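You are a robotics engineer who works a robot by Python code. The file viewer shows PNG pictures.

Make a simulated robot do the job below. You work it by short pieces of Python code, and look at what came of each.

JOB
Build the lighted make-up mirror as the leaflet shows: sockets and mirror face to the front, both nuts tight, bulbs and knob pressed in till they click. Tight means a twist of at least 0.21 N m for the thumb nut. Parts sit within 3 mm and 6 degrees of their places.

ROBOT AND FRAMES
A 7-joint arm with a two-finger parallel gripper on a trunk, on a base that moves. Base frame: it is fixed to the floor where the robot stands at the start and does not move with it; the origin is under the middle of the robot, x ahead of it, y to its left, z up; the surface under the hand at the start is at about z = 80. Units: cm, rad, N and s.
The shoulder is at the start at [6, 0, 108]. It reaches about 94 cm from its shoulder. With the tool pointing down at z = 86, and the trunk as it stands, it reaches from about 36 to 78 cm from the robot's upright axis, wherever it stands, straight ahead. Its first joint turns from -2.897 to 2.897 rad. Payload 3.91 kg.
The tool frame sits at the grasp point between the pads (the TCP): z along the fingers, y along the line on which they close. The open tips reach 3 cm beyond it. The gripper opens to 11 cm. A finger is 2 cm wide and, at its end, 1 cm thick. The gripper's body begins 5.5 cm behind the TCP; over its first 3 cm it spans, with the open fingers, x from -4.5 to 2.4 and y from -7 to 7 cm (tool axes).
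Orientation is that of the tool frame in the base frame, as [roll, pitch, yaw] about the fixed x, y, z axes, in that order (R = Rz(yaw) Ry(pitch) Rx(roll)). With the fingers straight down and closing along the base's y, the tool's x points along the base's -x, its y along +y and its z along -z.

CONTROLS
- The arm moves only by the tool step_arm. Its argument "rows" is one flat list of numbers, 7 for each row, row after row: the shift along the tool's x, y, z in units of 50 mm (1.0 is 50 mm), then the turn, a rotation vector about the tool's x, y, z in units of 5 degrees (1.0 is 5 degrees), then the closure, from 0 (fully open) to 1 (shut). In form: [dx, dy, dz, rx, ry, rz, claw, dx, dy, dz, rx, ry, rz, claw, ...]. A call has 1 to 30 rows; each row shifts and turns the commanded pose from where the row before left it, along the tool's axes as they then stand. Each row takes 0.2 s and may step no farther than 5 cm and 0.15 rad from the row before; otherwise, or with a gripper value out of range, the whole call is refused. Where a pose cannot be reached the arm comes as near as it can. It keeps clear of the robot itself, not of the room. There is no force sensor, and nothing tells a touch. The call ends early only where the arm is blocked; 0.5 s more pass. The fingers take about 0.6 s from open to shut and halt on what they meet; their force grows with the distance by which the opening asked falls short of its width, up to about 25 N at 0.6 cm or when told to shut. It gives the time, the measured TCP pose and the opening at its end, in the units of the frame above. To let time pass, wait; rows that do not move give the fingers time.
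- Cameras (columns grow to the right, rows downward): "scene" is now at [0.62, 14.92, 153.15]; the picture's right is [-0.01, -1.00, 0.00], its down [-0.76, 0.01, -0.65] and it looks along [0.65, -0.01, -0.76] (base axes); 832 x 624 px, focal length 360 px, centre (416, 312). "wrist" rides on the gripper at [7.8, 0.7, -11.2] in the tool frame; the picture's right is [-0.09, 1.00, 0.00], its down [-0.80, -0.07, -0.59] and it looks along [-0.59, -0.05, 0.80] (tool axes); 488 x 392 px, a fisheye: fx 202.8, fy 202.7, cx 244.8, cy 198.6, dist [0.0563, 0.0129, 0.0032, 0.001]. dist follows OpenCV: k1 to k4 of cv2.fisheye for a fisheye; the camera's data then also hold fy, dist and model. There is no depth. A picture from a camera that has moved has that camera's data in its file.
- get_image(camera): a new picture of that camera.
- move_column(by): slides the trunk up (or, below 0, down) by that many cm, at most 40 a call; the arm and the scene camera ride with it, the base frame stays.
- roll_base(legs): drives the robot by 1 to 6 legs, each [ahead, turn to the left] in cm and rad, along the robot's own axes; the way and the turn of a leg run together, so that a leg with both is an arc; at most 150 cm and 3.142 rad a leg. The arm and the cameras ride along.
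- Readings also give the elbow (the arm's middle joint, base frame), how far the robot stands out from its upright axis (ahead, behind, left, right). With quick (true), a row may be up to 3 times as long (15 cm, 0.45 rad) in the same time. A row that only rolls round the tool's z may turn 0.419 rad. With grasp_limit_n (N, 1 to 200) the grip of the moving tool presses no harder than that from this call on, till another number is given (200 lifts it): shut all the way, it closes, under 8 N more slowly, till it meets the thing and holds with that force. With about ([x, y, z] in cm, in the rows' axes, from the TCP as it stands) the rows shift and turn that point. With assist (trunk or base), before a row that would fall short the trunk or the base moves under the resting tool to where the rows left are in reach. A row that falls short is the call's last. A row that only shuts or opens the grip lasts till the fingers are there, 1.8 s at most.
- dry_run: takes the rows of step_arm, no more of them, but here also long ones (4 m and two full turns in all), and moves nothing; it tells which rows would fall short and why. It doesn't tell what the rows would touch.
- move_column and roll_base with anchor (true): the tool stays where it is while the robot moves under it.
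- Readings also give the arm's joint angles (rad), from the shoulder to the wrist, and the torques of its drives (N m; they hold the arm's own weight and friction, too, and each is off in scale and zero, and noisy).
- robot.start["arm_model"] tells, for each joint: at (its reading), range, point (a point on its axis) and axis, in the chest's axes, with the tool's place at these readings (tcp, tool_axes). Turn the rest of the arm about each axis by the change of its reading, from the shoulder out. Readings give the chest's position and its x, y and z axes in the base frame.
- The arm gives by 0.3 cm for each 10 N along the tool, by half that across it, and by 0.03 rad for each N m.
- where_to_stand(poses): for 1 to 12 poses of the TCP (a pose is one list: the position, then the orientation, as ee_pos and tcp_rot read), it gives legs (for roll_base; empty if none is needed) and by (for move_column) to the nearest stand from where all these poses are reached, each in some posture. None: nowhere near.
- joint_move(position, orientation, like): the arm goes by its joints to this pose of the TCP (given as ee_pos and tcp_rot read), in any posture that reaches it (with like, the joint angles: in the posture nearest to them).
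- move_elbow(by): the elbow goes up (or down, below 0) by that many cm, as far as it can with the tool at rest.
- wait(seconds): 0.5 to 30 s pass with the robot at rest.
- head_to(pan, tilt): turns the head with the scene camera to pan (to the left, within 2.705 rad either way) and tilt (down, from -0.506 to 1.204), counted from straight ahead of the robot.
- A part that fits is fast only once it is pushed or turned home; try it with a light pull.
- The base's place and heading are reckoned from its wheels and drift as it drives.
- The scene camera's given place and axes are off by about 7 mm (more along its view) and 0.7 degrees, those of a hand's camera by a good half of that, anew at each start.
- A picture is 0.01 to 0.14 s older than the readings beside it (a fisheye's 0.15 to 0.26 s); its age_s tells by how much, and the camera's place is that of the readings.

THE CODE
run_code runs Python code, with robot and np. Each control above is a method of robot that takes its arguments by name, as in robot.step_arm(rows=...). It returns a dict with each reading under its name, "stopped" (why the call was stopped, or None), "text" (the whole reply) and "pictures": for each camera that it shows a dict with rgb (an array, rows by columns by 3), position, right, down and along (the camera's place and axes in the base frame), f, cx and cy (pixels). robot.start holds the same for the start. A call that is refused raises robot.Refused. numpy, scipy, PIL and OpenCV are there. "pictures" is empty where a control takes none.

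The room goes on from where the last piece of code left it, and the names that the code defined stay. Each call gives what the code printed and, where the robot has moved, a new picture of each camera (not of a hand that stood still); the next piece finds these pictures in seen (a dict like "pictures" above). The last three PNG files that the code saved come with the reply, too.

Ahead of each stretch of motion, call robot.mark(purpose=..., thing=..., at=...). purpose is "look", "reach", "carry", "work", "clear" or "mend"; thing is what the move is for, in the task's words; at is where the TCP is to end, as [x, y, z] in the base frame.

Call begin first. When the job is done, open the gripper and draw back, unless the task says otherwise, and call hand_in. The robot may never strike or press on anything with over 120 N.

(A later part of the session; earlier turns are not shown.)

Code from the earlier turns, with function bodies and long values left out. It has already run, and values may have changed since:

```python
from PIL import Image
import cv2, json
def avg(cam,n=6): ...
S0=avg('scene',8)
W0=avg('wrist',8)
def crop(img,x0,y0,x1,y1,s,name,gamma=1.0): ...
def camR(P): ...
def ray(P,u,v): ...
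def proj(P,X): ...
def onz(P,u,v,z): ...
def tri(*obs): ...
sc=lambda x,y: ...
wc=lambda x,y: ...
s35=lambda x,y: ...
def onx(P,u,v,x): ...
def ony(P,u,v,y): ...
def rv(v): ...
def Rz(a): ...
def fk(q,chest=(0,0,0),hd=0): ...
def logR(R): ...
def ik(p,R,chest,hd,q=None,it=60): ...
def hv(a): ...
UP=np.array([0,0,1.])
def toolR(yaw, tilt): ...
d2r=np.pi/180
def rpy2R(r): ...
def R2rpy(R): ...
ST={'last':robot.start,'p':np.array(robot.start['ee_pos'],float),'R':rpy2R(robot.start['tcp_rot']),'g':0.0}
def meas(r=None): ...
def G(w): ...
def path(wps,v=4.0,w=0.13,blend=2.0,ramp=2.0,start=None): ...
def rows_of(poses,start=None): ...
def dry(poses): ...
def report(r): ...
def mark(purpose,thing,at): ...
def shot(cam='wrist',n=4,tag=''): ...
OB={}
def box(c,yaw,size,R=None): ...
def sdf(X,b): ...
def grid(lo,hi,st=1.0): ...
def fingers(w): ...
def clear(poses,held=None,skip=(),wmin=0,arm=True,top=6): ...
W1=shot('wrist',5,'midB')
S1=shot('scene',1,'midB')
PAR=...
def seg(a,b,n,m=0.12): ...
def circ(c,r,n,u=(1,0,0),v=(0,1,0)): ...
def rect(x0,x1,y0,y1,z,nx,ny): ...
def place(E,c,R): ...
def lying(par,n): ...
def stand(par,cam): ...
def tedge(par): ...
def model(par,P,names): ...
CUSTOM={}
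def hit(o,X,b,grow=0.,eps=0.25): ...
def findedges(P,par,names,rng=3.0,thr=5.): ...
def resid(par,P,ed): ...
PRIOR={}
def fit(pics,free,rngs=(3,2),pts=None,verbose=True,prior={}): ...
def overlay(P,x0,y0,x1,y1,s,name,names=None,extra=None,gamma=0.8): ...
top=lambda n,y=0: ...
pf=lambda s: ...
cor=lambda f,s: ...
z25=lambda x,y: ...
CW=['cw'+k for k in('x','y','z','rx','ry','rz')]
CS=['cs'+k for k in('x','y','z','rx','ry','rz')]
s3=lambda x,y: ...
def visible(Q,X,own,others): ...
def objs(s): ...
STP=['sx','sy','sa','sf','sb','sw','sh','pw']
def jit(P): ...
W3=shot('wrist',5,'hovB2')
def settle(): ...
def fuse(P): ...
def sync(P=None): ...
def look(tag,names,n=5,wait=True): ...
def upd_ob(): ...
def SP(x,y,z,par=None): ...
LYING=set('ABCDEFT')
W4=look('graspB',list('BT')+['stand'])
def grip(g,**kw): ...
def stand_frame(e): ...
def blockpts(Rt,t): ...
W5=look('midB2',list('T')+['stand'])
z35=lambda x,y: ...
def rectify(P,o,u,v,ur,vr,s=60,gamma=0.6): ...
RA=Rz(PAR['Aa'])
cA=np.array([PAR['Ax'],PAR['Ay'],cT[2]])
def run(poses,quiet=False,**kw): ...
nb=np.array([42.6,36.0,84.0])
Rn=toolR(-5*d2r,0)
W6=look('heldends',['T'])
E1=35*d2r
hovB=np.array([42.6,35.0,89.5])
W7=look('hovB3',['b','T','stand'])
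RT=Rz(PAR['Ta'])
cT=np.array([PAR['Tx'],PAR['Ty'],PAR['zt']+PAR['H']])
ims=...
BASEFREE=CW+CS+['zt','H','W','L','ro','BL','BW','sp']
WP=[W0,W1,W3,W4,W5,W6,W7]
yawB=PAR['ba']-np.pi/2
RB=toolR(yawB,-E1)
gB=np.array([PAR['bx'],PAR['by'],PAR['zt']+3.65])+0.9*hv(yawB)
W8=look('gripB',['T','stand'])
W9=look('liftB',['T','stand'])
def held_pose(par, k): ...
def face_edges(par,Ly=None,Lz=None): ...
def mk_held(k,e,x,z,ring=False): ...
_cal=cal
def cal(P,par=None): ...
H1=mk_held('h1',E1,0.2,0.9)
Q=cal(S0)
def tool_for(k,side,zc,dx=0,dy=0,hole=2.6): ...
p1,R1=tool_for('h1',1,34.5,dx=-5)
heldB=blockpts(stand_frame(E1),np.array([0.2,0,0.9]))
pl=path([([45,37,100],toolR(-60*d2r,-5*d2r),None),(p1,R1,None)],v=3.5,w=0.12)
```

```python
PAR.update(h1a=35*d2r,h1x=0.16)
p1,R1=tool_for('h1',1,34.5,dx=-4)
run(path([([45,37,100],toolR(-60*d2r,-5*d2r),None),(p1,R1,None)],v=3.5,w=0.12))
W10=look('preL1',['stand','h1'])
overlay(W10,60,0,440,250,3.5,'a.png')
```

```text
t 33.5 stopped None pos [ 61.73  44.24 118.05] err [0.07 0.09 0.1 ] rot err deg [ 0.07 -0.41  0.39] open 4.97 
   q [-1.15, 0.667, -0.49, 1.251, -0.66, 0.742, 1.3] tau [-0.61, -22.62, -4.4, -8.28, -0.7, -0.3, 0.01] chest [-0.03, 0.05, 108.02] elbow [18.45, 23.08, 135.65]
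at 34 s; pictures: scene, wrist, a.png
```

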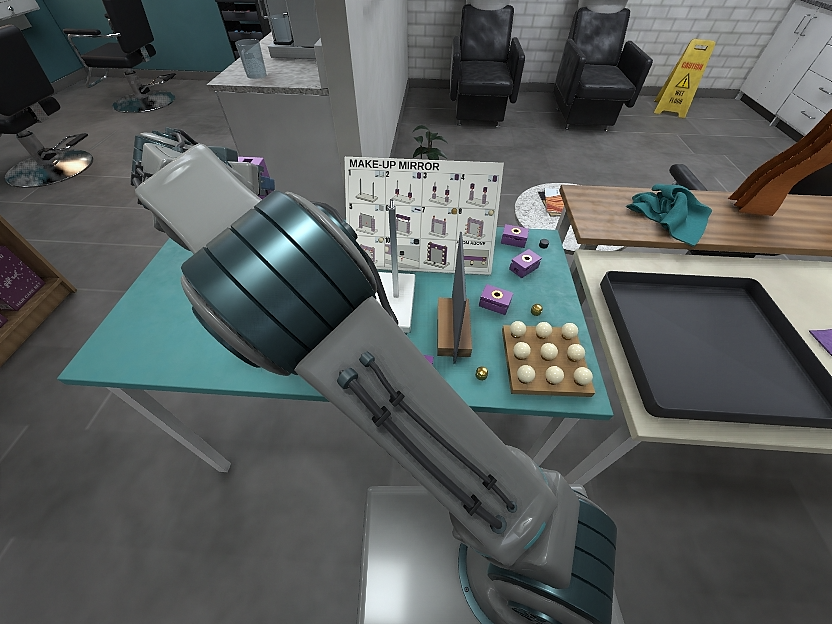

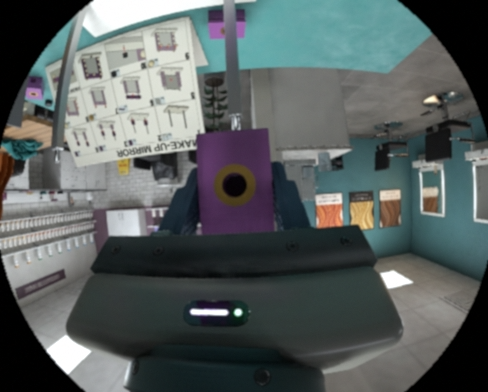

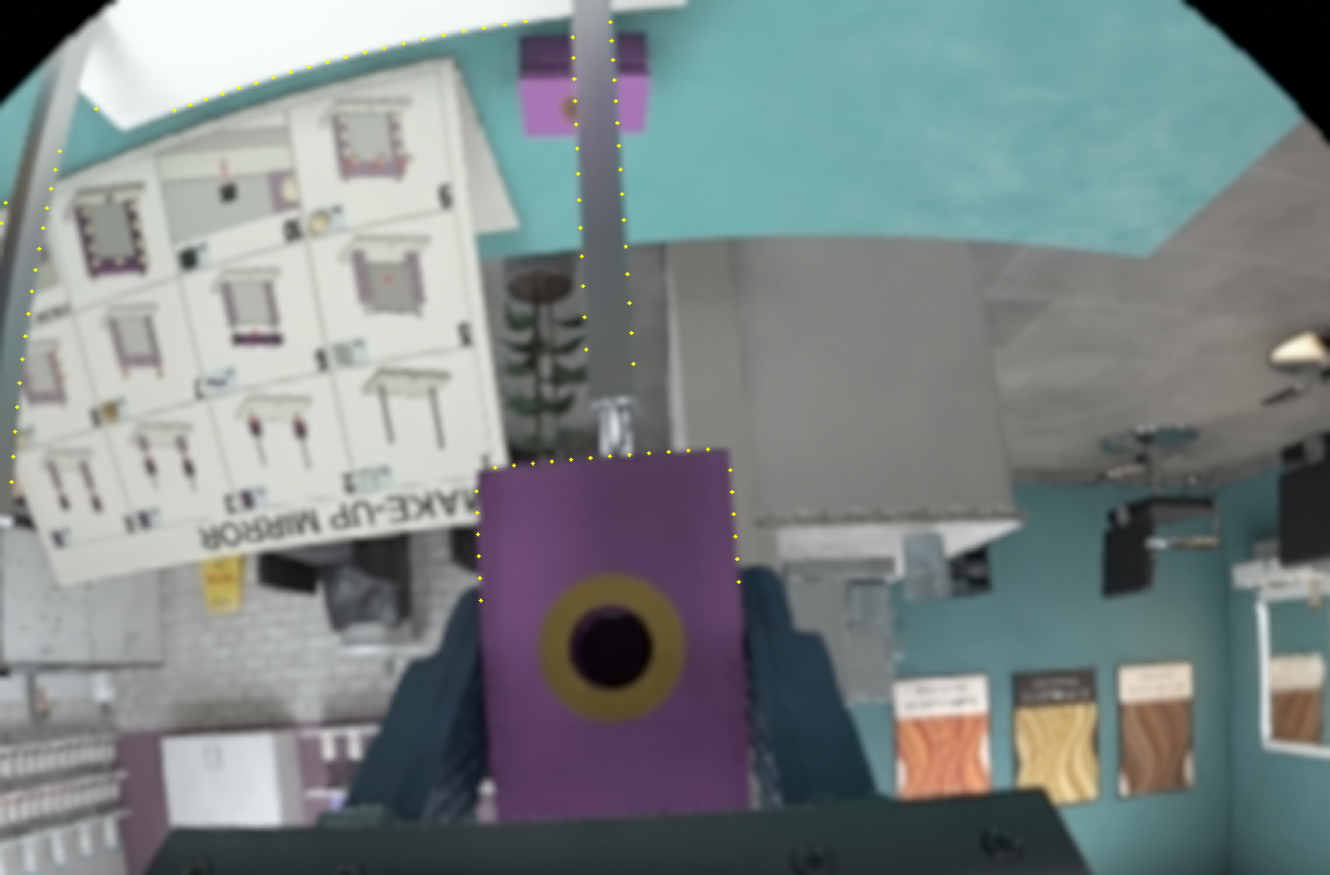

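```python
H1=mk_held('h1',35*d2r,0.16,0.84,ring=True);PRIOR['h1a']=(35*d2r,0.003);PRIOR['h1x']=(0.16,0.06)
W9['names']=['T','stand'];WP=[W0,W1,W3,W4,W5,W6,W7,W8,W9,W10]
fit([S0,S1]+WP,BASEFREE+objs('ABCDEFTbg')+STP+H1+sum([jit(P) for P in WP],[]),rngs=(2,2))
print([round(PAR[k],4) for k in jit(W10)])
def block_in_stand(P,k,hole=2.6):
    Q=cal(P);Rb,o=held_pose(PAR,k);R=Q['R']@Rb;c=Q['p']+Q['R']@o;Rs=Rz(PAR['sa'])
    return Rs.T@(c+R@[hole,0,-3.75]-SP(0,0,0)),logR(Rs.T@R)/d2r
print('mouth',*block_in_stand(W10,'h1'))
p2,R2=tool_for('h1',1,33.5)
run(path([(p2+[0,0,0.7],R2,None),(p2,R2,None)],v=2))
W11=look('overL1',['stand','h1'])
fit([W11],jit(W11),rngs=(2,2),verbose=2)
print('mouth',*block_in_stand(W11,'h1'))
overlay(W11,170,20,310,170,7,'a.png')
a=cv2.resize(np.clip(W10['rgb'],0,255)[0:175,50:220].astype(np.uint8),None,fx=6,fy=6,interpolation=cv2.INTER_LANCZOS4)[::-1,::-1];Image.fromarray(a).save('b.png')
```

```text
cwx=0.64(0.03) cwy=-0.26(0.04) cwz=0.02(0.05) cwrx=-0.16(0.05) cwry=0.21(0.05) cwrz=-0.52(0.06) csx=0.25(0.13) csy=-0.45(0.16) csz=0.12(0.11) csrx=-0.45(0.10) csry=0.40(0.08) csrz=-0.22(0.07) zt=79.89(0.06) H=3.95(0.02) W=4.98(0.01) L=7.47(0.02) ro=1.39(0.00) BL=30.05(0.05) BW=5.02(0.01) sp=25.11(0.04) Ax=43.10(0.04) Ay=12.89(0.04) Aa=77.39(0.42) Bx=43.24(0.03) By=36.56(0.04) Ba=-8.08(0.27) Cx=65.36(0.08) Cy=-7.97(0.06) Ca=-25.57(0.79) Dx=82.77(0.08) Dy=40.67(0.05) Da=-10.62(0.88) Ex=79.54(0.11) Ey=-18.83(0.10) Ea=-142.48(1.17) Fx=92.28(0.14) Fy=-18.11(0.11) Fa=-17.63(1.56) Tx=50.89(0.03) Ty=39.34(0.03) Ta=-4.60(0.08) bx=42.66(0.03) by=35.87(0.04) ba=-4.92(0.44) gx=42.72(0.04) gy=35.86(0.04) ga=-4.72(0.61) sx=67.11(0.05) sy=31.16(0.03) sa=-4.53(0.10) sf=10.21(0.04) sb=8.86(0.06) sw=34.07(0.06) sh=2.70(0.04) pw=1.29(0.01) h1a=34.98(0.17) h1x=0.21(0.05) h1y=-0.03(0.03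) h1z=0.82(0.03) h1rx=0.02(0.22) h1rz=-0.00(0.20)
res [(0, 490, 0.12), (3, 170, 0.1), (1, 365, 0.17), (2, 387, 0.17), (7, 220, 0.13), (8, 145, 0.16), (9, 186, 0.15), (11, 95, 0.19), (12, 195, 0.15), (13, 122, 0.19), (14, 130, 0.13), (15, 122, 0.14)]
[-0.0171, 0.0063, 0.0058, -0.0002, 0.0001, -0.0008]
mouth [-4.05 12.68 30.92] [-0.   -0.25  0.03]
t 35.5 stopped None pos [ 65.56  44.01 116.96] err [-0.15  0.18  0.05] rot err deg [ 0.02 -0.27  0.2 ] open 4.97 
   q [-1.052, 0.745, -0.452, 1.133, -0.613, 0.735, 1.232] tau [-0.21, -23.87, -3.85, -8.43, -0.59, -0.36, -0.07] chest [-0.03, 0.05, 108.02] elbow [21.17, 23.73, 133.4]
j16x=0.01(0.03) j16y=-0.00(0.02) j16z=0.01(0.03) j16rx=-0.04(0.06) j16ry=-0.04(0.05) j16rz=0.01(0.05)
res [(16, 86, 0.15)]
mouth [-0.07 12.79 29.9 ] [ 0.   -0.3   0.12]
at 36 s; pictures: scene, wrist, a.png, b.png
```

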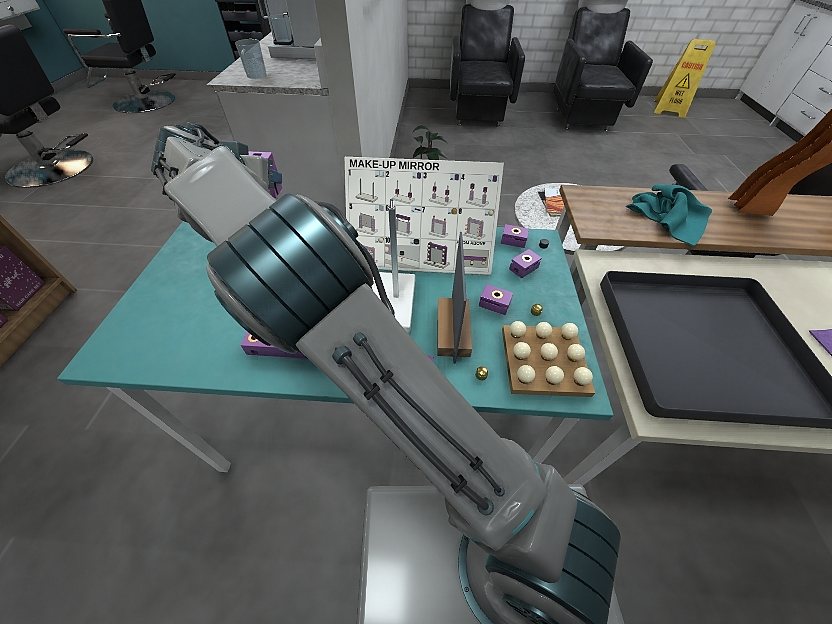

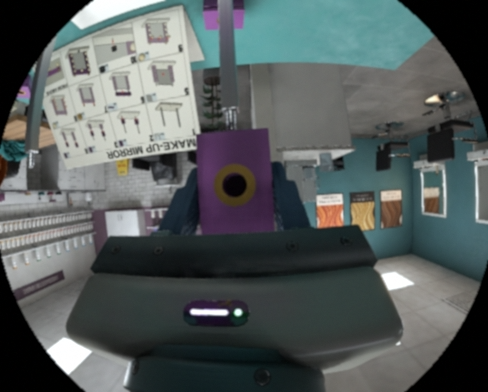

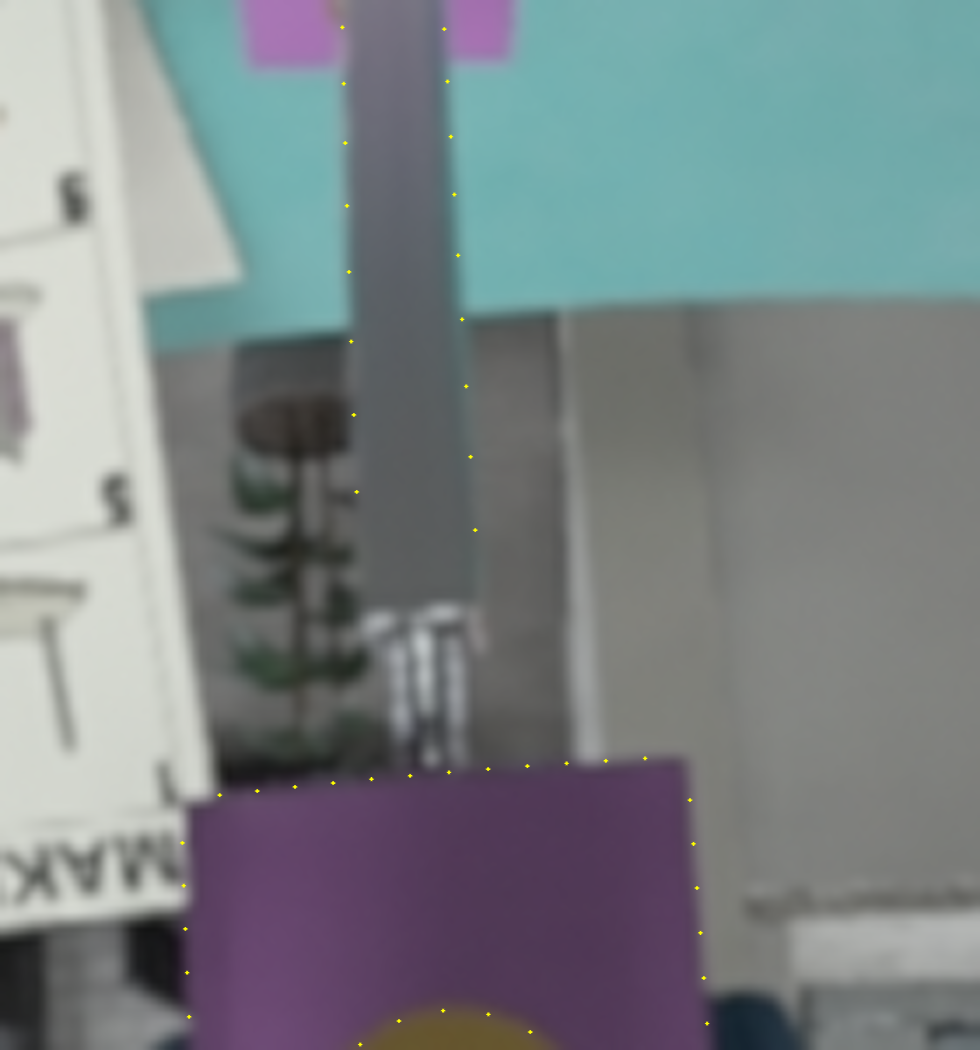

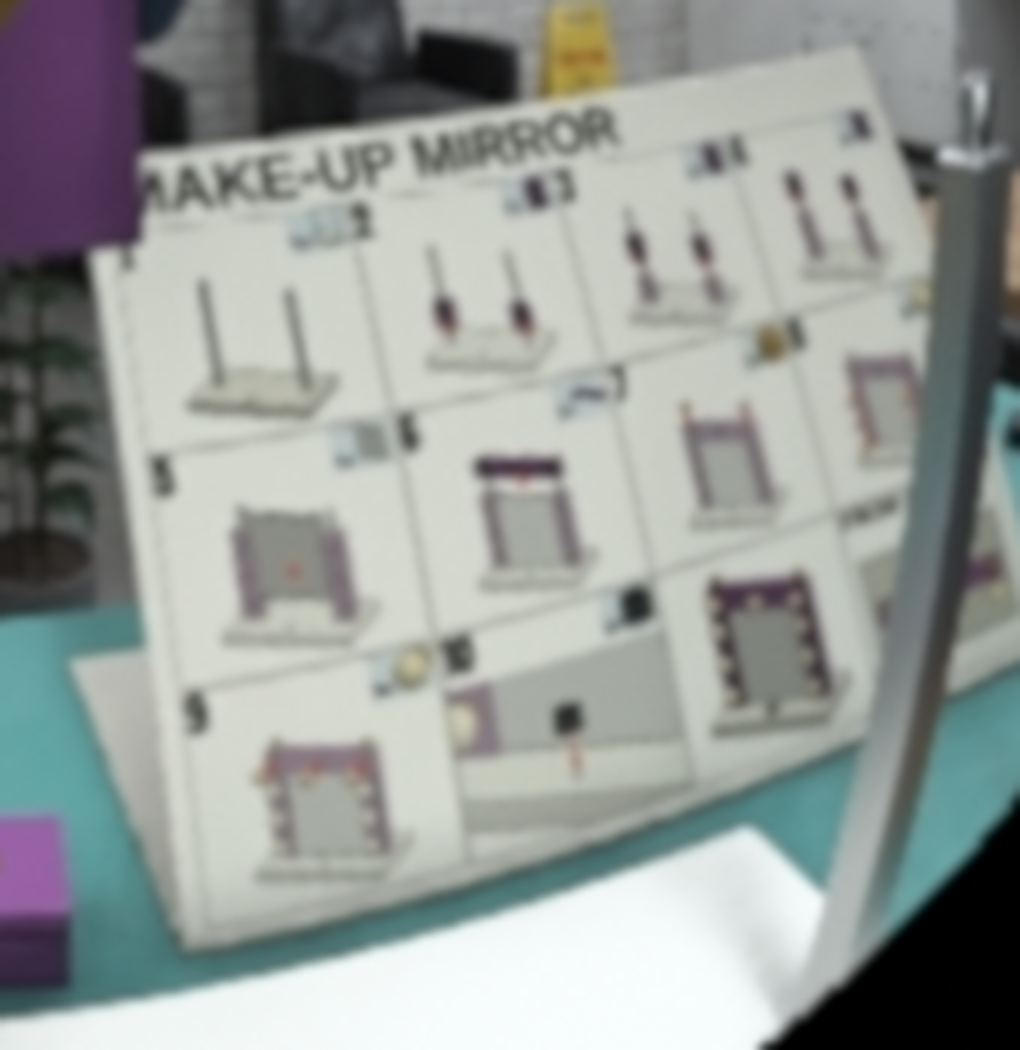

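```python
def SV(x,y,z): return Rz(PAR['sa'])@np.array([x,y,z],float)
def chk(tag,k,**kw):
    P=look(tag,['stand',k],n=4);fit([P],jit(P),rngs=(2,2),verbose=False)
    m,a=block_in_stand(P,k);print(tag,'mouth',m,'rot',a,'jit',np.array([PAR[j] for j in jit(P)])*[1,1,1,57,57,57],'tcp err',P['p']-ST['p'],'tau',ST['last']['joint torques'])
    return P,m,a
mark('work','socket block',tool_for('h1',1,3.75)[0])
c=SV(0.03,-0.17,0)
run(path([(ST['p']+c+[0,0,-0.5],None,None),(ST['p']+c+[0,0,-2.3],None,None)],v=1.0),quiet=True)
W12,m,a=chk('stud','h1')
if abs(m[0])<0.15 and abs(m[1]-PAR['sp']/2)<0.15:
    run(path([(ST['p']+[0,0,-1.8],None,None)],v=0.6),quiet=True)
    W13,m,a=chk('in','h1')
    overlay(W13,170,60,310,240,5,'a.png')
```

```text
stud mouth [-0.03 12.5  27.67] rot [ 0.13 -0.22  0.17] jit [-0.    0.06 -0.01  0.07  0.04  0.06] tcp err [-0.07  0.02  0.23] tau [-0.07, -23.78, -4.24, -8.84, -0.55, -0.24, -0.02]
in mouth [-0.   12.6  25.74] rot [-0.01 -0.25  0.12] jit [ 0.01  0.01 -0.    0.01  0.01  0.04] tcp err [-0.05  0.19  0.09] tau [-0.8, -24.32, -3.86, -8.55, -0.59, -0.43, -0.01]
at 40 s; pictures: scene, wrist, a.png
```

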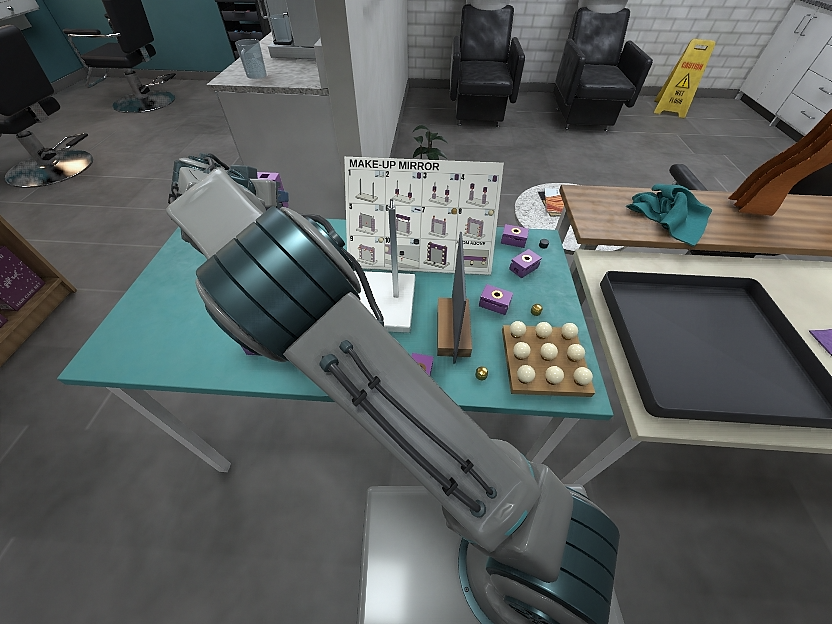

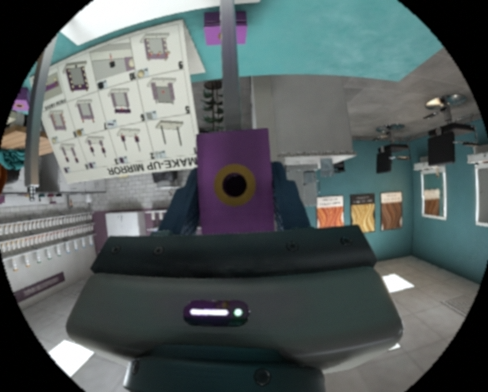

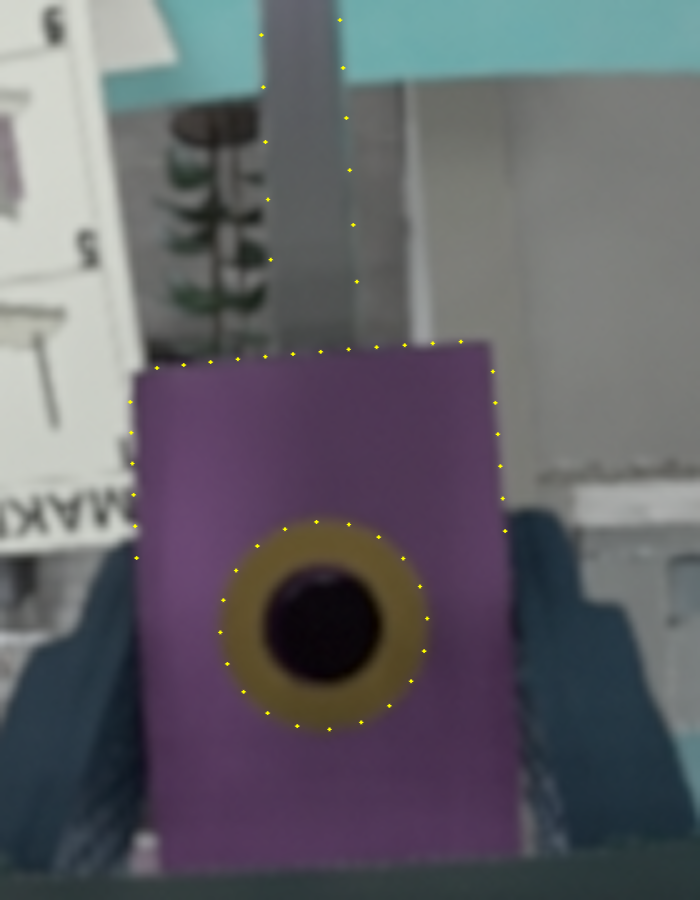

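```python
pl=path([(ST['p']+SV(0,0,-4),None,None,0.7),(ST['p']+SV(0,0,-25.0),None,None)],v=1.6)
clear(pl,wmin=5)
run(pl)
W14,m,a=chk('low','h1')
overlay(W14,40,0,440,250,3,'a.png',names=['stand','h1','T'])
```

```text
19 rows; nearest: [(1.7, 'cam', 'bar', 18), (1.7, 'fing', 'postL', 18), (2.7, 'fing', 'base', 18), (3.6, 'body', 'postL', 6), (5.3, 'fing', 'table', 18), (5.6, 'cam', 'table', 18)]
   ik end [-1.19  1.22 -0.7   1.3  -0.7   0.32  1.78  0.  ] worst err 0.0 min margin [1.67 0.84 1.87 1.18 2.16 1.36 1.22]
t 43.8 stopped None pos [65.62 43.88 87.77] err [-0.11  0.22 -0.04] rot err deg [ 0.02 -0.27  0.2 ] open 4.97 
   q [-1.208, 1.223, -0.717, 1.3, -0.665, 0.311, 1.763] tau [-1.74, -25.21, -6.82, -5.57, -0.09, 0.17, 0.01] chest [-0.0, 0.05, 108.02] elbow [21.47, 33.15, 118.44]
low mouth [-0.07 12.59  0.59] rot [ 0.1  -0.08 -0.  ] jit [ 0.01 -0.02 -0.03  0.07  0.1  -0.01] tcp err [-0.1   0.22 -0.  ] tau [-1.52, -25.3, -6.07, -5.41, -0.18, 0.15, -0.03]
at 44 s; pictures: scene, wrist, a.png
```

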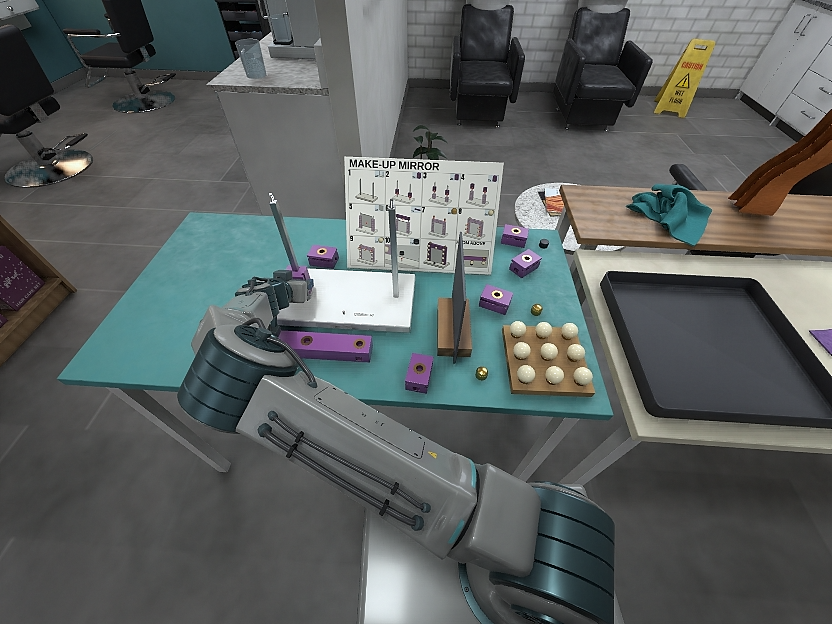

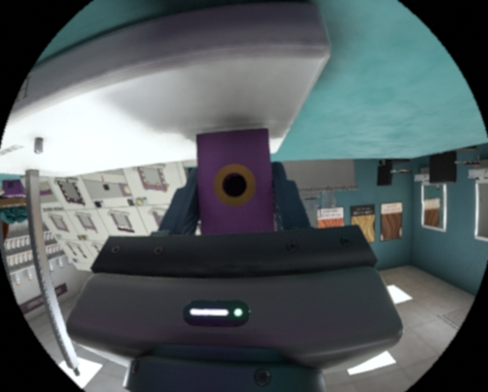

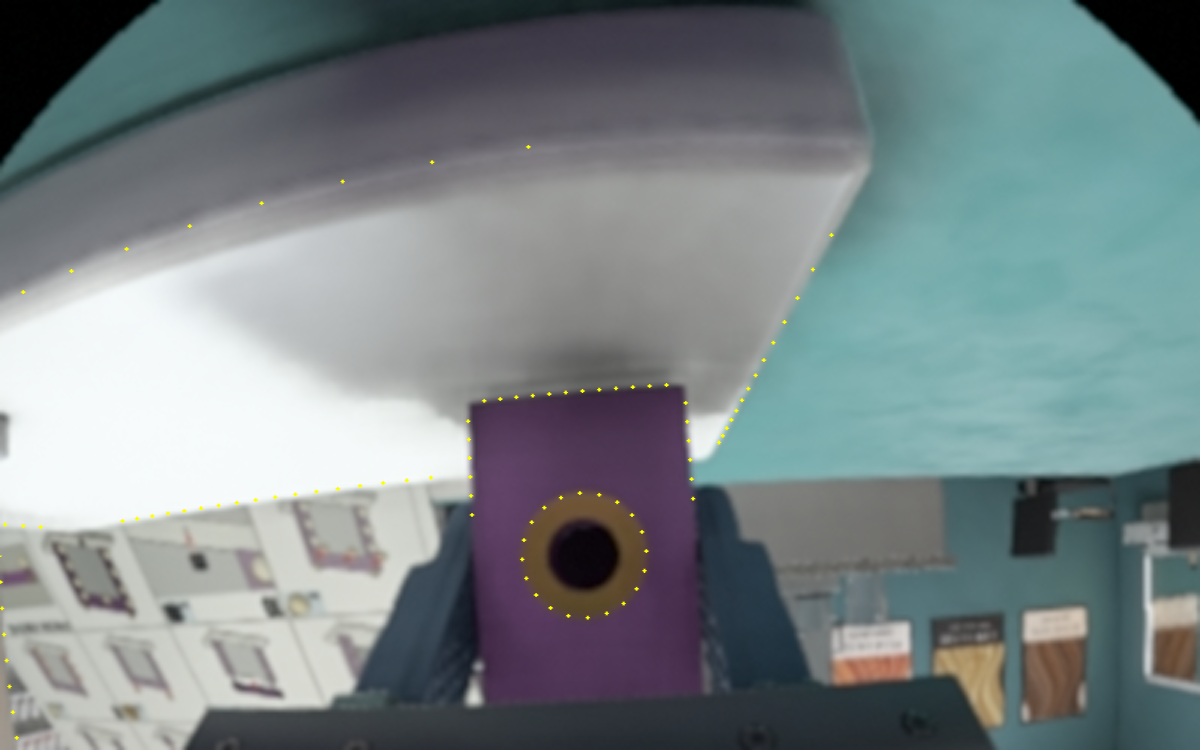

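```python
run(path([(ST['p']+SV(0,0,-0.5),None,None)],v=0.5,blend=1.0))
W15,m,a=chk('seat','h1')
mark('clear','socket block',ST['p']+SV(-9,0,6))
grip(G(7.0),quiet=True)
OB['L1']=box(SP(-0.6,12.55,3.75),PAR['sa'],[4,5,7.5])
pl=path([(ST['p']+SV(-4.5,0,2.5),None,None),(ST['p']+SV(-9,0,6),None,None)],v=3)
clear(pl);run(pl)
W16=look('afterL1',['stand'],n=4)
def column(by,**kw):
    r=robot.move_column(by=by,**kw);d=np.array(r['chest position'])-np.array(ST['last']['chest position'])
    if not kw.get('anchor'): ST['p']=ST['p']+[0,0,d[2]]
    ST['last']=r;report(r);return r
mark('reach','socket block',[42.2,13.1,83.6])
column(8)
yawA=PAR['Aa']+np.pi/2;RA_=toolR(yawA,-E1)
gA=np.array([PAR['Ax'],PAR['Ay'],PAR['zt']+3.7])+0.9*hv(yawA);hovA=gA+[0,0,7]
for sg in (-1,1):
    pl=path([([48,28,101],toolR(-4*d2r,45*d2r)@Rz(sg*np.pi/2),None),(hovA+[0,0,2],RA_,G(6.4)),(hovA,RA_,G(6.4))],v=4,w=0.14)
    clear(pl);dry(pl)
```

```text
t 45.0 stopped None pos [65.56 43.86 87.54] err [-0.17  0.2   0.23] rot err deg [-0.05 -0.27  0.04] open 4.97 
   q [-1.206, 1.23, -0.717, 1.293, -0.663, 0.312, 1.765] tau [-1.43, -23.24, -5.76, -5.13, -0.05, -0.06, 0.0] chest [-0.04, 0.02, 108.03] elbow [21.63, 33.53, 117.92]
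seat mouth [-0.07 12.58  0.32] rot [ 0.05 -0.18  0.05] jit [ 0.03  0.02 -0.01  0.07  0.08  0.06] tcp err [-0.13  0.17  0.2 ] tau [-1.34, -23.54, -5.5, -4.97, -0.01, -0.21, 0.06]
6 rows; nearest: [(0.8, 'fing', 'L1', 0), (1.6, 'cam', 'bar', 0), (2.5, 'fing', 'base', 0), (2.7, 'fing', 'postL', 0), (4.3, 'body', 'postL', 0), (4.5, 'body', 'L1', 0)]
   ik end [-1.44  1.06 -0.8   1.57 -0.67  0.32  1.81  0.  ] worst err 0.0 min margin [1.42 0.84 1.77 1.   2.19 1.69 1.19]
t 47.9 stopped None pos [56.64 44.46 93.4 ] err [-0.12  0.09  0.09] rot err deg [ 0.02 -0.27  0.03] open 6.96 
   q [-1.44, 1.051, -0.791, 1.573, -0.709, 0.328, 1.841] tau [-0.61, -22.06, -7.26, -4.94, -0.17, 0.33, -0.01] chest [-0.02, 0.05, 108.02] elbow [12.99, 33.61, 124.51]
t 50.0 stopped None pos [ 56.66  44.53 101.38] err [-0.1   0.16  0.05] rot err deg [-0.05 -0.27  0.04] open 6.96 
   q [-1.44, 1.052, -0.791, 1.573, -0.707, 0.326, 1.843] tau [-0.35, -22.83, -7.71, -4.78, -0.31, 0.34, -0.12] chest [0.01, 0.06, 116.04] elbow [13.32, 33.9, 132.69]
25 rows; nearest: [(3.7, 'fing', 'A', 24), (5.3, 'fing', 'mirror', 24), (6.8, 'cam', 'mirror', 24), (7.1, 'fing', 'mstand', 24), (7.6, 'fing', 'table', 24), (8.3, 'fing', 'postL', 0)]
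   ik end [-1.74  1.73 -1.32  2.49 -0.92 -1.04 -0.66  0.  ] worst err 0.0 min margin [1.08 0.33 1.18 0.07 1.58 0.97 1.18]
every row is in reach
26 rows; nearest: [(3.7, 'fing', 'A', 25), (5.3, 'fing', 'mirror', 24), (6.8, 'cam', 'mirror', 25), (7.1, 'fing', 'mstand', 25), (7.6, 'fing', 'table', 25), (7.7, 'body', 'mirror', 22)]
   ik end [-0.29  0.73  0.29  2.49  0.84 -0.79  3.    0.  ] worst err 0.0 min margin [1.25 1.01 1.58 0.07 2.02 1.22 0.  ]
every row is in reach
at 50 s; pictures: scene, wrist
```

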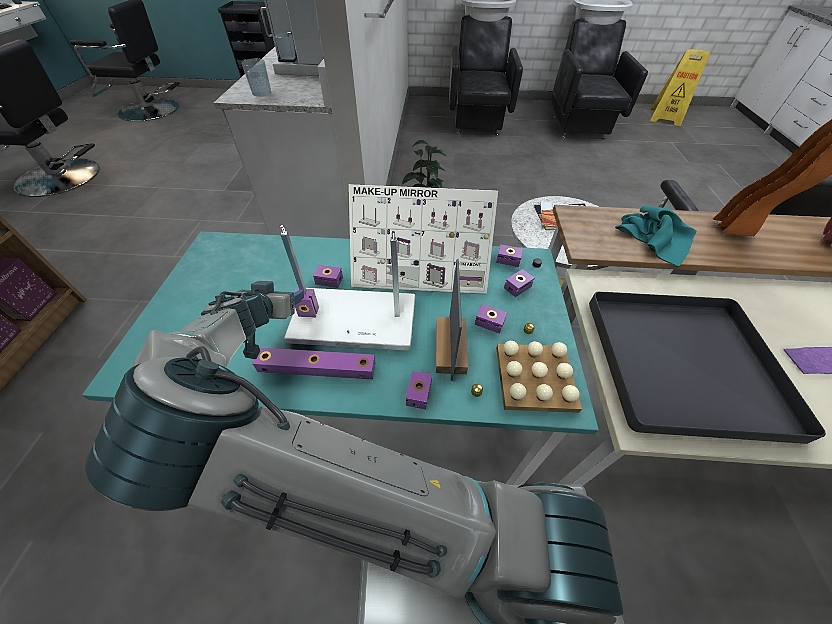

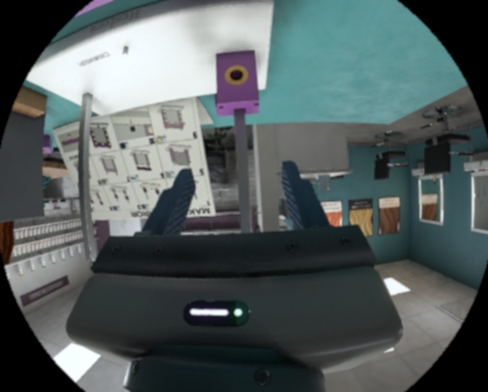

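```python
PAR['sd']=0.36;PAR['hole']=2.6
def SP(x,y,z,par=None):
    par=par or PAR; return np.array([par['sx'],par['sy'],par['zt']+par['sh']+par['sd']])+Rz(par['sa'])@np.array([x,y,z],float)
def mk_placed(n,side,level):
    PAR.update({n+'x':0.,n+'y':0.,n+'a':0.});PRIOR.update({n+'x':(0,0.05),n+'y':(0,0.05),n+'a':(0,0.02)})
    def f(par,P):
        R=Rz(par['sa']+par[n+'a']);c=SP(par[n+'x'],side*par['sp']/2+par[n+'y'],7.5*level-3.75,par)-R[:,0]*par['hole']
        W,L=par['W'],7.5
        E=[seg([0,s*W/2,-L/2],[0,s*W/2,L/2],10,0.08) for s in(-1,1)]+[circ([0,0,0],par['ro'],16,(0,1,0),(0,0,1))]
        if level==1: E.append(seg([0,-W/2,-L/2],[0,W/2,-L/2],8))
        if n in P.get('tops',()): E.append(seg([0,-W/2,L/2],[0,W/2,L/2],8))
        return (*place(E,c,R),[(c+R@[par['H']/2,0,0],R,np.array([par['H'],W,L])/2)])
    CUSTOM[n]=f;OB[n]=box(SP(-0.6,side*12.55,7.5*level-3.75),PAR['sa'],[4,5,7.5])
mk_placed('L1',1,1)
W16['names']=['stand','L1'];W16['tops']=['L1']
fit([W16],['sd','hole']+objs(['L1'])+jit(W16),rngs=(3,2),verbose=2)
overlay(W16,180,30,300,170,7,'a.png',gamma=0.7)
pl=path([([48,28,101],toolR(-4*d2r,45*d2r)@Rz(-np.pi/2),None),(hovA+[0,0,2],RA_,G(6.4)),(hovA,RA_,G(6.4))],v=4,w=0.14)
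run(pl)
W17=look('hovA',['A','T','stand'])
fit([W17],objs('A')+jit(W17),rngs=(3,2),verbose=2)
```

```text
sd=0.18(0.04) hole=2.40(0.11) L1x=0.00(0.05) L1y=0.03(0.03) L1a=-0.57(0.84) j21x=-0.00(0.02) j21y=0.01(0.02) j21z=-0.02(0.02) j21rx=0.13(0.05) j21ry=0.09(0.05) j21rz=-0.02(0.04)
res [(21, 162, 0.27)]
t 55.5 stopped None pos [42.16 13.   90.5 ] err [-0.06 -0.08 -0.09] rot err deg [ 0.21 -0.06 -0.13] open 6.35 
   q [-1.74, 1.71, -1.314, 2.498, -0.916, -1.03, -0.668] tau [-0.13, -14.52, -8.79, 2.07, 0.31, 0.61, -0.01] chest [0.01, 0.13, 115.98] elbow [3.22, 37.33, 109.67]
Ax=43.10(0.02) Ay=12.87(0.02) Aa=77.61(0.43) j22x=-0.04(0.02) j22y=-0.01(0.02) j22z=-0.01(0.02) j22rx=-0.05(0.04) j22ry=0.04(0.05) j22rz=-0.02(0.04)
res [(22, 218, 0.19)]
at 56 s; pictures: scene, wrist, a.png
```

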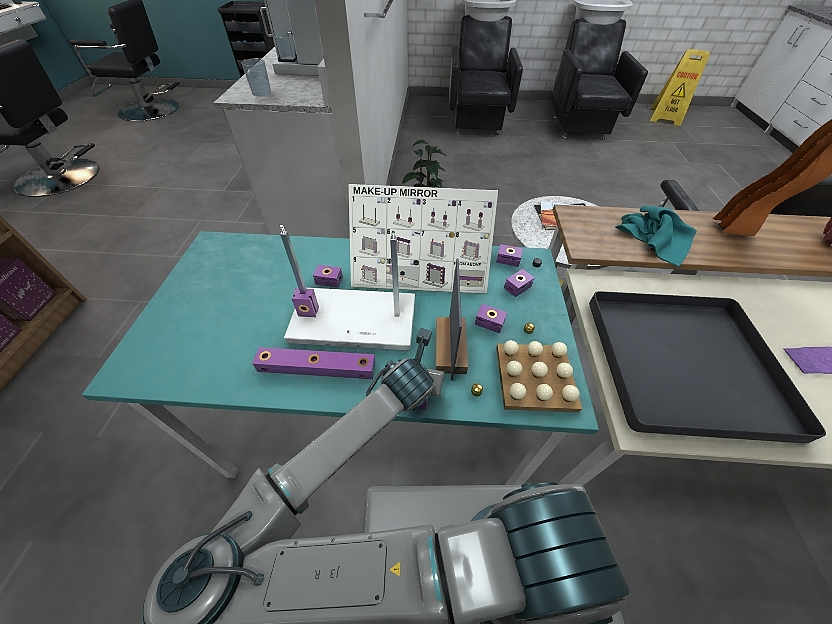

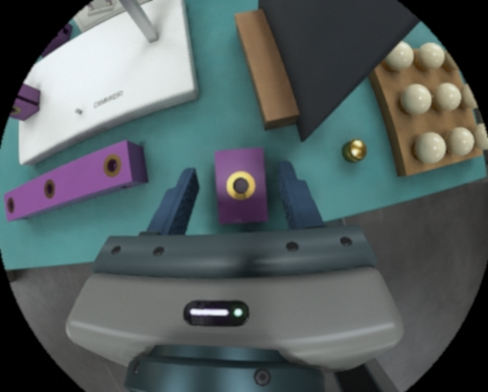

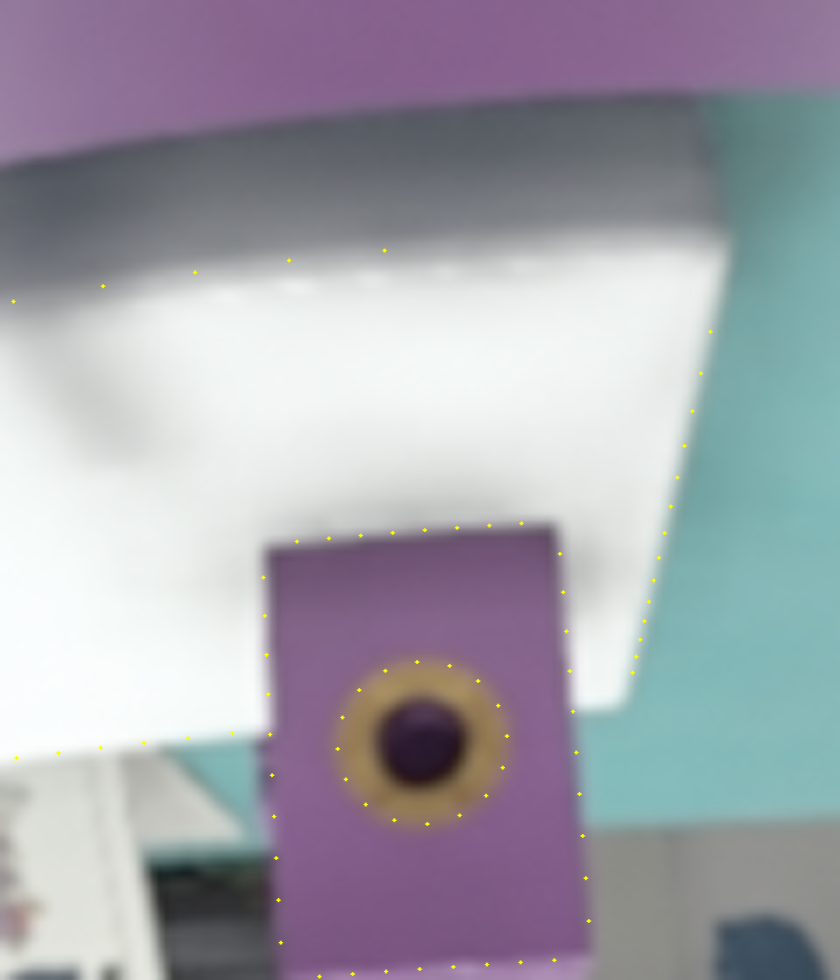

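```python
PAR.update(sh=3.0,sd=0.0,hole=2.6,sr=0.5,sf=10.1,sb=8.9,sw=34.)
def stand(par,cam):
    c=np.array([par['sx'],par['sy'],par['zt']]);R=Rz(par['sa']);sh=par['sh'];r=par['sr'];cl=R.T@(cam-c);E=[]
    x0,x1,y1=-par['sf']+r,par['sb']-r,par['sw']/2-r
    for a,b,n,nn in(([x0,-y1],[x0,y1],24,[-1,0,0]),([x1,-y1],[x1,y1],24,[1,0,0]),([x0,-y1],[x1,-y1],14,[0,-1,0]),([x0,y1],[x1,y1],14,[0,1,0])):
        X,T=seg([*a,sh-r],[*b,sh-r],n,0.08);nn=np.array(nn,float);d=cl-X[0];m=np.cross(d,T[0]);m/=np.linalg.norm(m)
        if m@(nn+UP)<0: m=-m
        # only the rims that stand out against the table are used; the others are put inside the plate
        E.append((X+m*r if d@nn<0 else X*[0.5,0.5,0.3],T))
    B=[(c+R@[(par['sb']-par['sf'])/2,0,sh/2-0.1],R,np.array([par['sf']+par['sb']-0.8,par['sw']-0.8,sh-0.2])/2)]
    h=par['pw']/2
    for s in (-1,1):
        pc=np.array([0,s*par['sp']/2]);d=pc-cl[:2];k=np.array([-np.sign(d[1]),np.sign(d[0])])*h
        cs=[pc+np.array([i,j])*h for i in(-1,1) for j in(-1,1)];an=[np.cross(np.r_[d,0],np.r_[q-cl[:2],0])[2]/np.linalg.norm(q-cl[:2]) for q in cs]
        for q in (cs[int(np.argmin(an))],cs[int(np.argmax(an))]): E.append(seg([*q,sh],[*q,sh+par['ph']],24,0.04))
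        B.append((c+R@[*pc,sh+par['ph']/2],R,np.array([h,h,par['ph']/2])))
    return (*place(E,c,R),B)
S6=shot('scene',1,'hovA');S6['free']=True;S6['names']=list('CDEFT')+['stand','L1'];S6['tops']=['L1']
W14['names']=['stand'];W15['names']=['stand']
WP=[W0,W1,W3,W4,W5,W6,W7,W8,W9,W10,W11,W14,W16,W17]
PRIOR['sr']=(0.5,0.15);PRIOR['sh']=(3.0,0.1)
fit([S0,S1,S6]+WP,BASEFREE+objs('ABCDEFTbg')+STP+['sr','hole']+objs(['L1'])+H1+sum([jit(P) for P in WP+[S6]],[]),rngs=(2,2))
print('base top',PAR['zt']+PAR['sh'])
```

```text
cwx=0.64(0.02) cwy=-0.24(0.03) cwz=-0.01(0.03) cwrx=-0.14(0.04) cwry=0.24(0.04) cwrz=-0.55(0.04) csx=0.21(0.11) csy=-0.53(0.14) csz=0.09(0.09) csrx=-0.46(0.09) csry=0.42(0.07) csrz=-0.27(0.05) zt=79.94(0.05) H=3.95(0.02) W=4.98(0.01) L=7.46(0.02) ro=1.39(0.00) BL=30.05(0.04) BW=5.01(0.01) sp=25.08(0.03) Ax=43.12(0.03) Ay=12.89(0.02) Aa=77.55(0.30) Bx=43.24(0.02) By=36.55(0.03) Ba=-8.05(0.27) Cx=65.41(0.06) Cy=-7.97(0.05) Ca=-25.52(0.68) Dx=82.77(0.07) Dy=40.69(0.04) Da=-10.64(0.73) Ex=79.60(0.08) Ey=-18.84(0.08) Ea=-142.40(0.84) Fx=92.37(0.10) Fy=-18.10(0.08) Fa=-17.57(1.16) Tx=50.88(0.03) Ty=39.34(0.02) Ta=-4.56(0.05) bx=42.66(0.03) by=35.85(0.03) ba=-4.87(0.44) gx=42.72(0.03) gy=35.85(0.03) ga=-4.74(0.61) sx=67.08(0.04) sy=31.17(0.02) sa=-4.53(0.08) sf=15.78(1.01) sb=8.76(0.06) sw=33.99(0.09) sh=2.98(0.04) pw=1.28(0.01) sr=0.33(0.11) hole=2.66(0.07) L1x=0.00(0.05) L1y=0.03(0.03) L1a=-0.03(0.77) h1a=34.97(0.17) h1x=0.24(0.04) h1y=-0.03(0.02) h1z=0.80(0.02) h1rx=0.04(0.21) h1rz=-0.00(0.19)
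res [(0, 460, 0.12), (3, 170, 0.1), (23, 526, 0.11), (1, 343, 0.22), (2, 371, 0.17), (7, 206, 0.13), (8, 124, 0.15), (9, 172, 0.13), (11, 95, 0.2), (12, 176, 0.12), (13, 103, 0.15), (14, 112, 0.12), (15, 122, 0.13), (16, 86, 0.14), (19, 74, 0.12), (21, 138, 0.17), (22, 181, 0.2)]
base top 82.92104061773897
at 56 s; pictures: none, as the robot has not moved
```

```python
PAR.update(sf=10.15,hole=2.62);STP=['sx','sy','sa','sb','sw','sh','pw']
def block_in_stand(P,k):
    Q=cal(P);Rb,o=held_pose(PAR,k);R=Q['R']@Rb;c=Q['p']+Q['R']@o;Rs=Rz(PAR['sa'])
    return Rs.T@(c+R@[PAR['hole'],0,-3.75]-SP(0,0,0)),logR(Rs.T@R)/d2r
def tool_for(k,side,zc,dx=0,dy=0):
    Rb,o=held_pose(PAR,k); R=Rz(PAR['sa'])@Rb.T
    return SP(-PAR['hole']+dx,side*PAR['sp']/2+dy,zc)-R@o,R
def grasp_pose(n,flip,e,along=0.9,depth=0.25):
    yaw=PAR[n+'a']+(np.pi/2 if flip else -np.pi/2)
    return np.array([PAR[n+'x'],PAR[n+'y'],PAR['zt']+PAR['H']-depth])+along*hv(yaw),toolR(yaw,-e),yaw
def take_block(n,k,flip,e,along=0.9,depth=0.25,op=6.2):
    g,R,yaw=grasp_pose(n,flip,e,along,depth)
    pl=path([(g+[0,0,4],R,G(op)),(g,R,G(op),0.6)],v=2.5);clear(pl,skip=(n,));mark('reach','socket block',g)
    run(pl,quiet=True);r=grip(1.0);p,Rm=meas(r)
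    dep=PAR['zt']+PAR['H']-p[2];al=(p[:2]-[PAR[n+'x'],PAR[n+'y']])@hv(yaw)[:2]
    ee=np.arcsin(-Rm[:,2]@hv(yaw));ee=(ee+e)/2
    ks=mk_held(k,ee,dep,al,ring=True);PRIOR[k+'a']=(ee,0.003);PRIOR[k+'x']=(dep,0.06);print('in hand',ee/d2r,dep,al)
    LYING.discard(n);upd_ob()
    assert 4.8<r['opening']<5.1
    return ks,blockpts(stand_frame(e),np.array([dep,0,al]))
upd_ob()
H2,held=take_block('A','h2',True,E1)
p1,R1=tool_for('h2',-1,34.3,dx=-3)
pl=path([(ST['p']+[0,0,7],None,None,0.8),([49,21,108],toolR(-4*d2r,45*d2r)@Rz(-np.pi/2),None),(p1,R1,None)],v=3.5,w=0.135)
clear(pl,held=held,wmin=5);dry(pl)
```

```text
6 rows; nearest: [(0.6, 'fing', 'table', 5), (4.3, 'fing', 'mstand', 5), (5.3, 'fing', 'mirror', 0), (5.6, 'body', 'table', 5), (6.5, 'cam', 'mirror', 5), (7.4, 'fing', 'bar', 5)]
   ik end [-1.75  1.83 -1.14  2.42 -0.73 -0.98 -0.64  0.  ] worst err 0.0 min margin [1.11 0.23 1.27 0.07 1.96 0.98 2.33]
t 58.7 stopped None pos [42.24 12.99 83.69] err [ 0.   -0.09  0.05] rot err deg [ 0.24 -0.12 -0.03] open 4.97 
   q [-1.733, 1.782, -1.122, 2.416, -0.714, -0.941, -0.686] tau [-0.78, -14.26, -8.28, 2.7, 0.48, 0.54, -0.02] chest [0.0, -0.02, 116.11] elbow [3.42, 36.93, 106.63]
in hand 35.03278325656006 0.20439206883156658 0.877359683802689
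28 rows; nearest: [(0.6, 'held', 'table', 0), (1.4, 'fing', 'table', 0), (1.8, 'held', 'postR', 26), (2.2, 'held', 'mstand', 0), (4.3, 'fing', 'mstand', 0), (4.9, 'held', 'mirror', 1)]
   ik end [-1.38  0.56 -1.13  2.02 -1.03  0.    1.66  0.  ] worst err 0.0 min margin [1.12 0.29 1.13 0.08 1.55 1.04 1.34]
every row is in reach
at 59 s; pictures: scene, wrist
```

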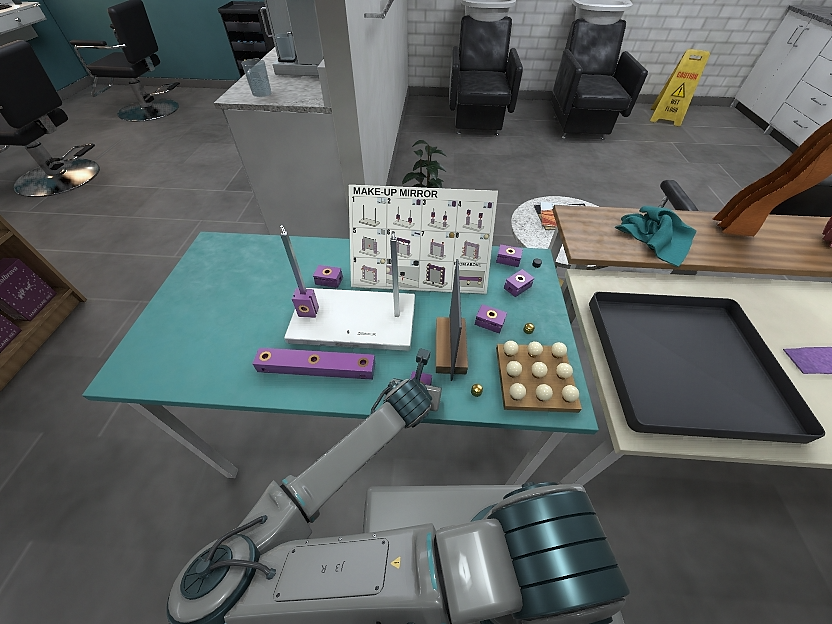

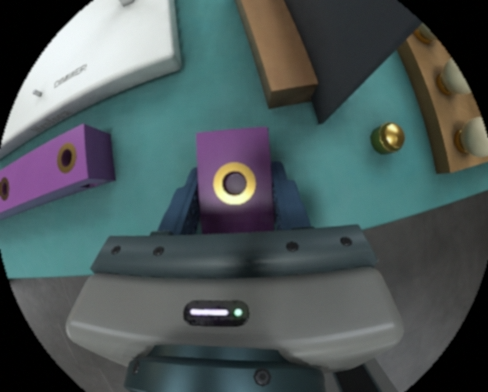

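```python
Wg=look('gripA',['T','stand'],wait=False,n=4)
pa,R1=tool_for('h2',-1,36,dx=-3.5);p2,R2=tool_for('h2',-1,33.6)
pl=path([(ST['p']+[0,0,7],None,None,0.8),([49,21,110],toolR(-4*d2r,45*d2r)@Rz(-np.pi/2),None),(pa,R1,None),(p2,R2,None,0.7)],v=3.8,w=0.138)
clear(pl,held=held,wmin=5)
mark('carry','socket block',p2);run(pl)
def over(tag,k,ks,names):
    P=look(tag,list(names)+[k],n=5);fit([P],jit(P)+ks,rngs=(3,2),verbose=2)
    m,a=block_in_stand(P,k);print(tag,'mouth',m,'rot',a,'tcp err',P['p']-ST['p']);return P,m,a
W18,m,a=over('overR1','h2',H2,['stand','L1'])
overlay(W18,100,0,460,240,3,'a.png')
```

```text
29 rows; nearest: [(0.6, 'held', 'table', 0), (0.8, 'held', 'postR', 28), (1.4, 'fing', 'table', 0), (2.2, 'held', 'mstand', 0), (3.4, 'fing', 'postR', 28), (4.3, 'fing', 'mstand', 0)]
   ik end [-1.39  0.84 -1.35  1.94 -1.49 -0.29  2.28  0.  ] worst err 0.0 min margin [1.1  0.29 1.06 0.08 1.27 1.04 0.67]
t 65.1 stopped None pos [ 63.59  18.91 117.29] err [-0.09  0.05 -0.11] rot err deg [-0.26 -0.13 -0.1 ] open 4.97 
   q [-1.405, 0.848, -1.361, 1.95, -1.473, -0.298, 2.269] tau [-0.91, -15.98, -9.19, -5.84, 0.23, 0.73, -0.13] chest [-0.01, -0.02, 116.0] elbow [14.26, 27.73, 140.43]
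j25x=0.01(0.03) j25y=0.00(0.02) j25z=-0.00(0.03) j25rx=0.03(0.06) j25ry=-0.01(0.07) j25rz=-0.01(0.06) h2a=35.06(0.17) h2x=0.17(0.04) h2y=-0.02(0.01) h2z=0.91(0.01) h2rx=-0.03(0.22) h2rz=0.02(0.20)
res [(25, 71, 0.14)]
overR1 mouth [ -0.07 -12.54  29.81] rot [-0.2  -0.27 -0.08] tcp err [-0.14  0.01 -0.03]
at 66 s; pictures: scene, wrist, a.png
```

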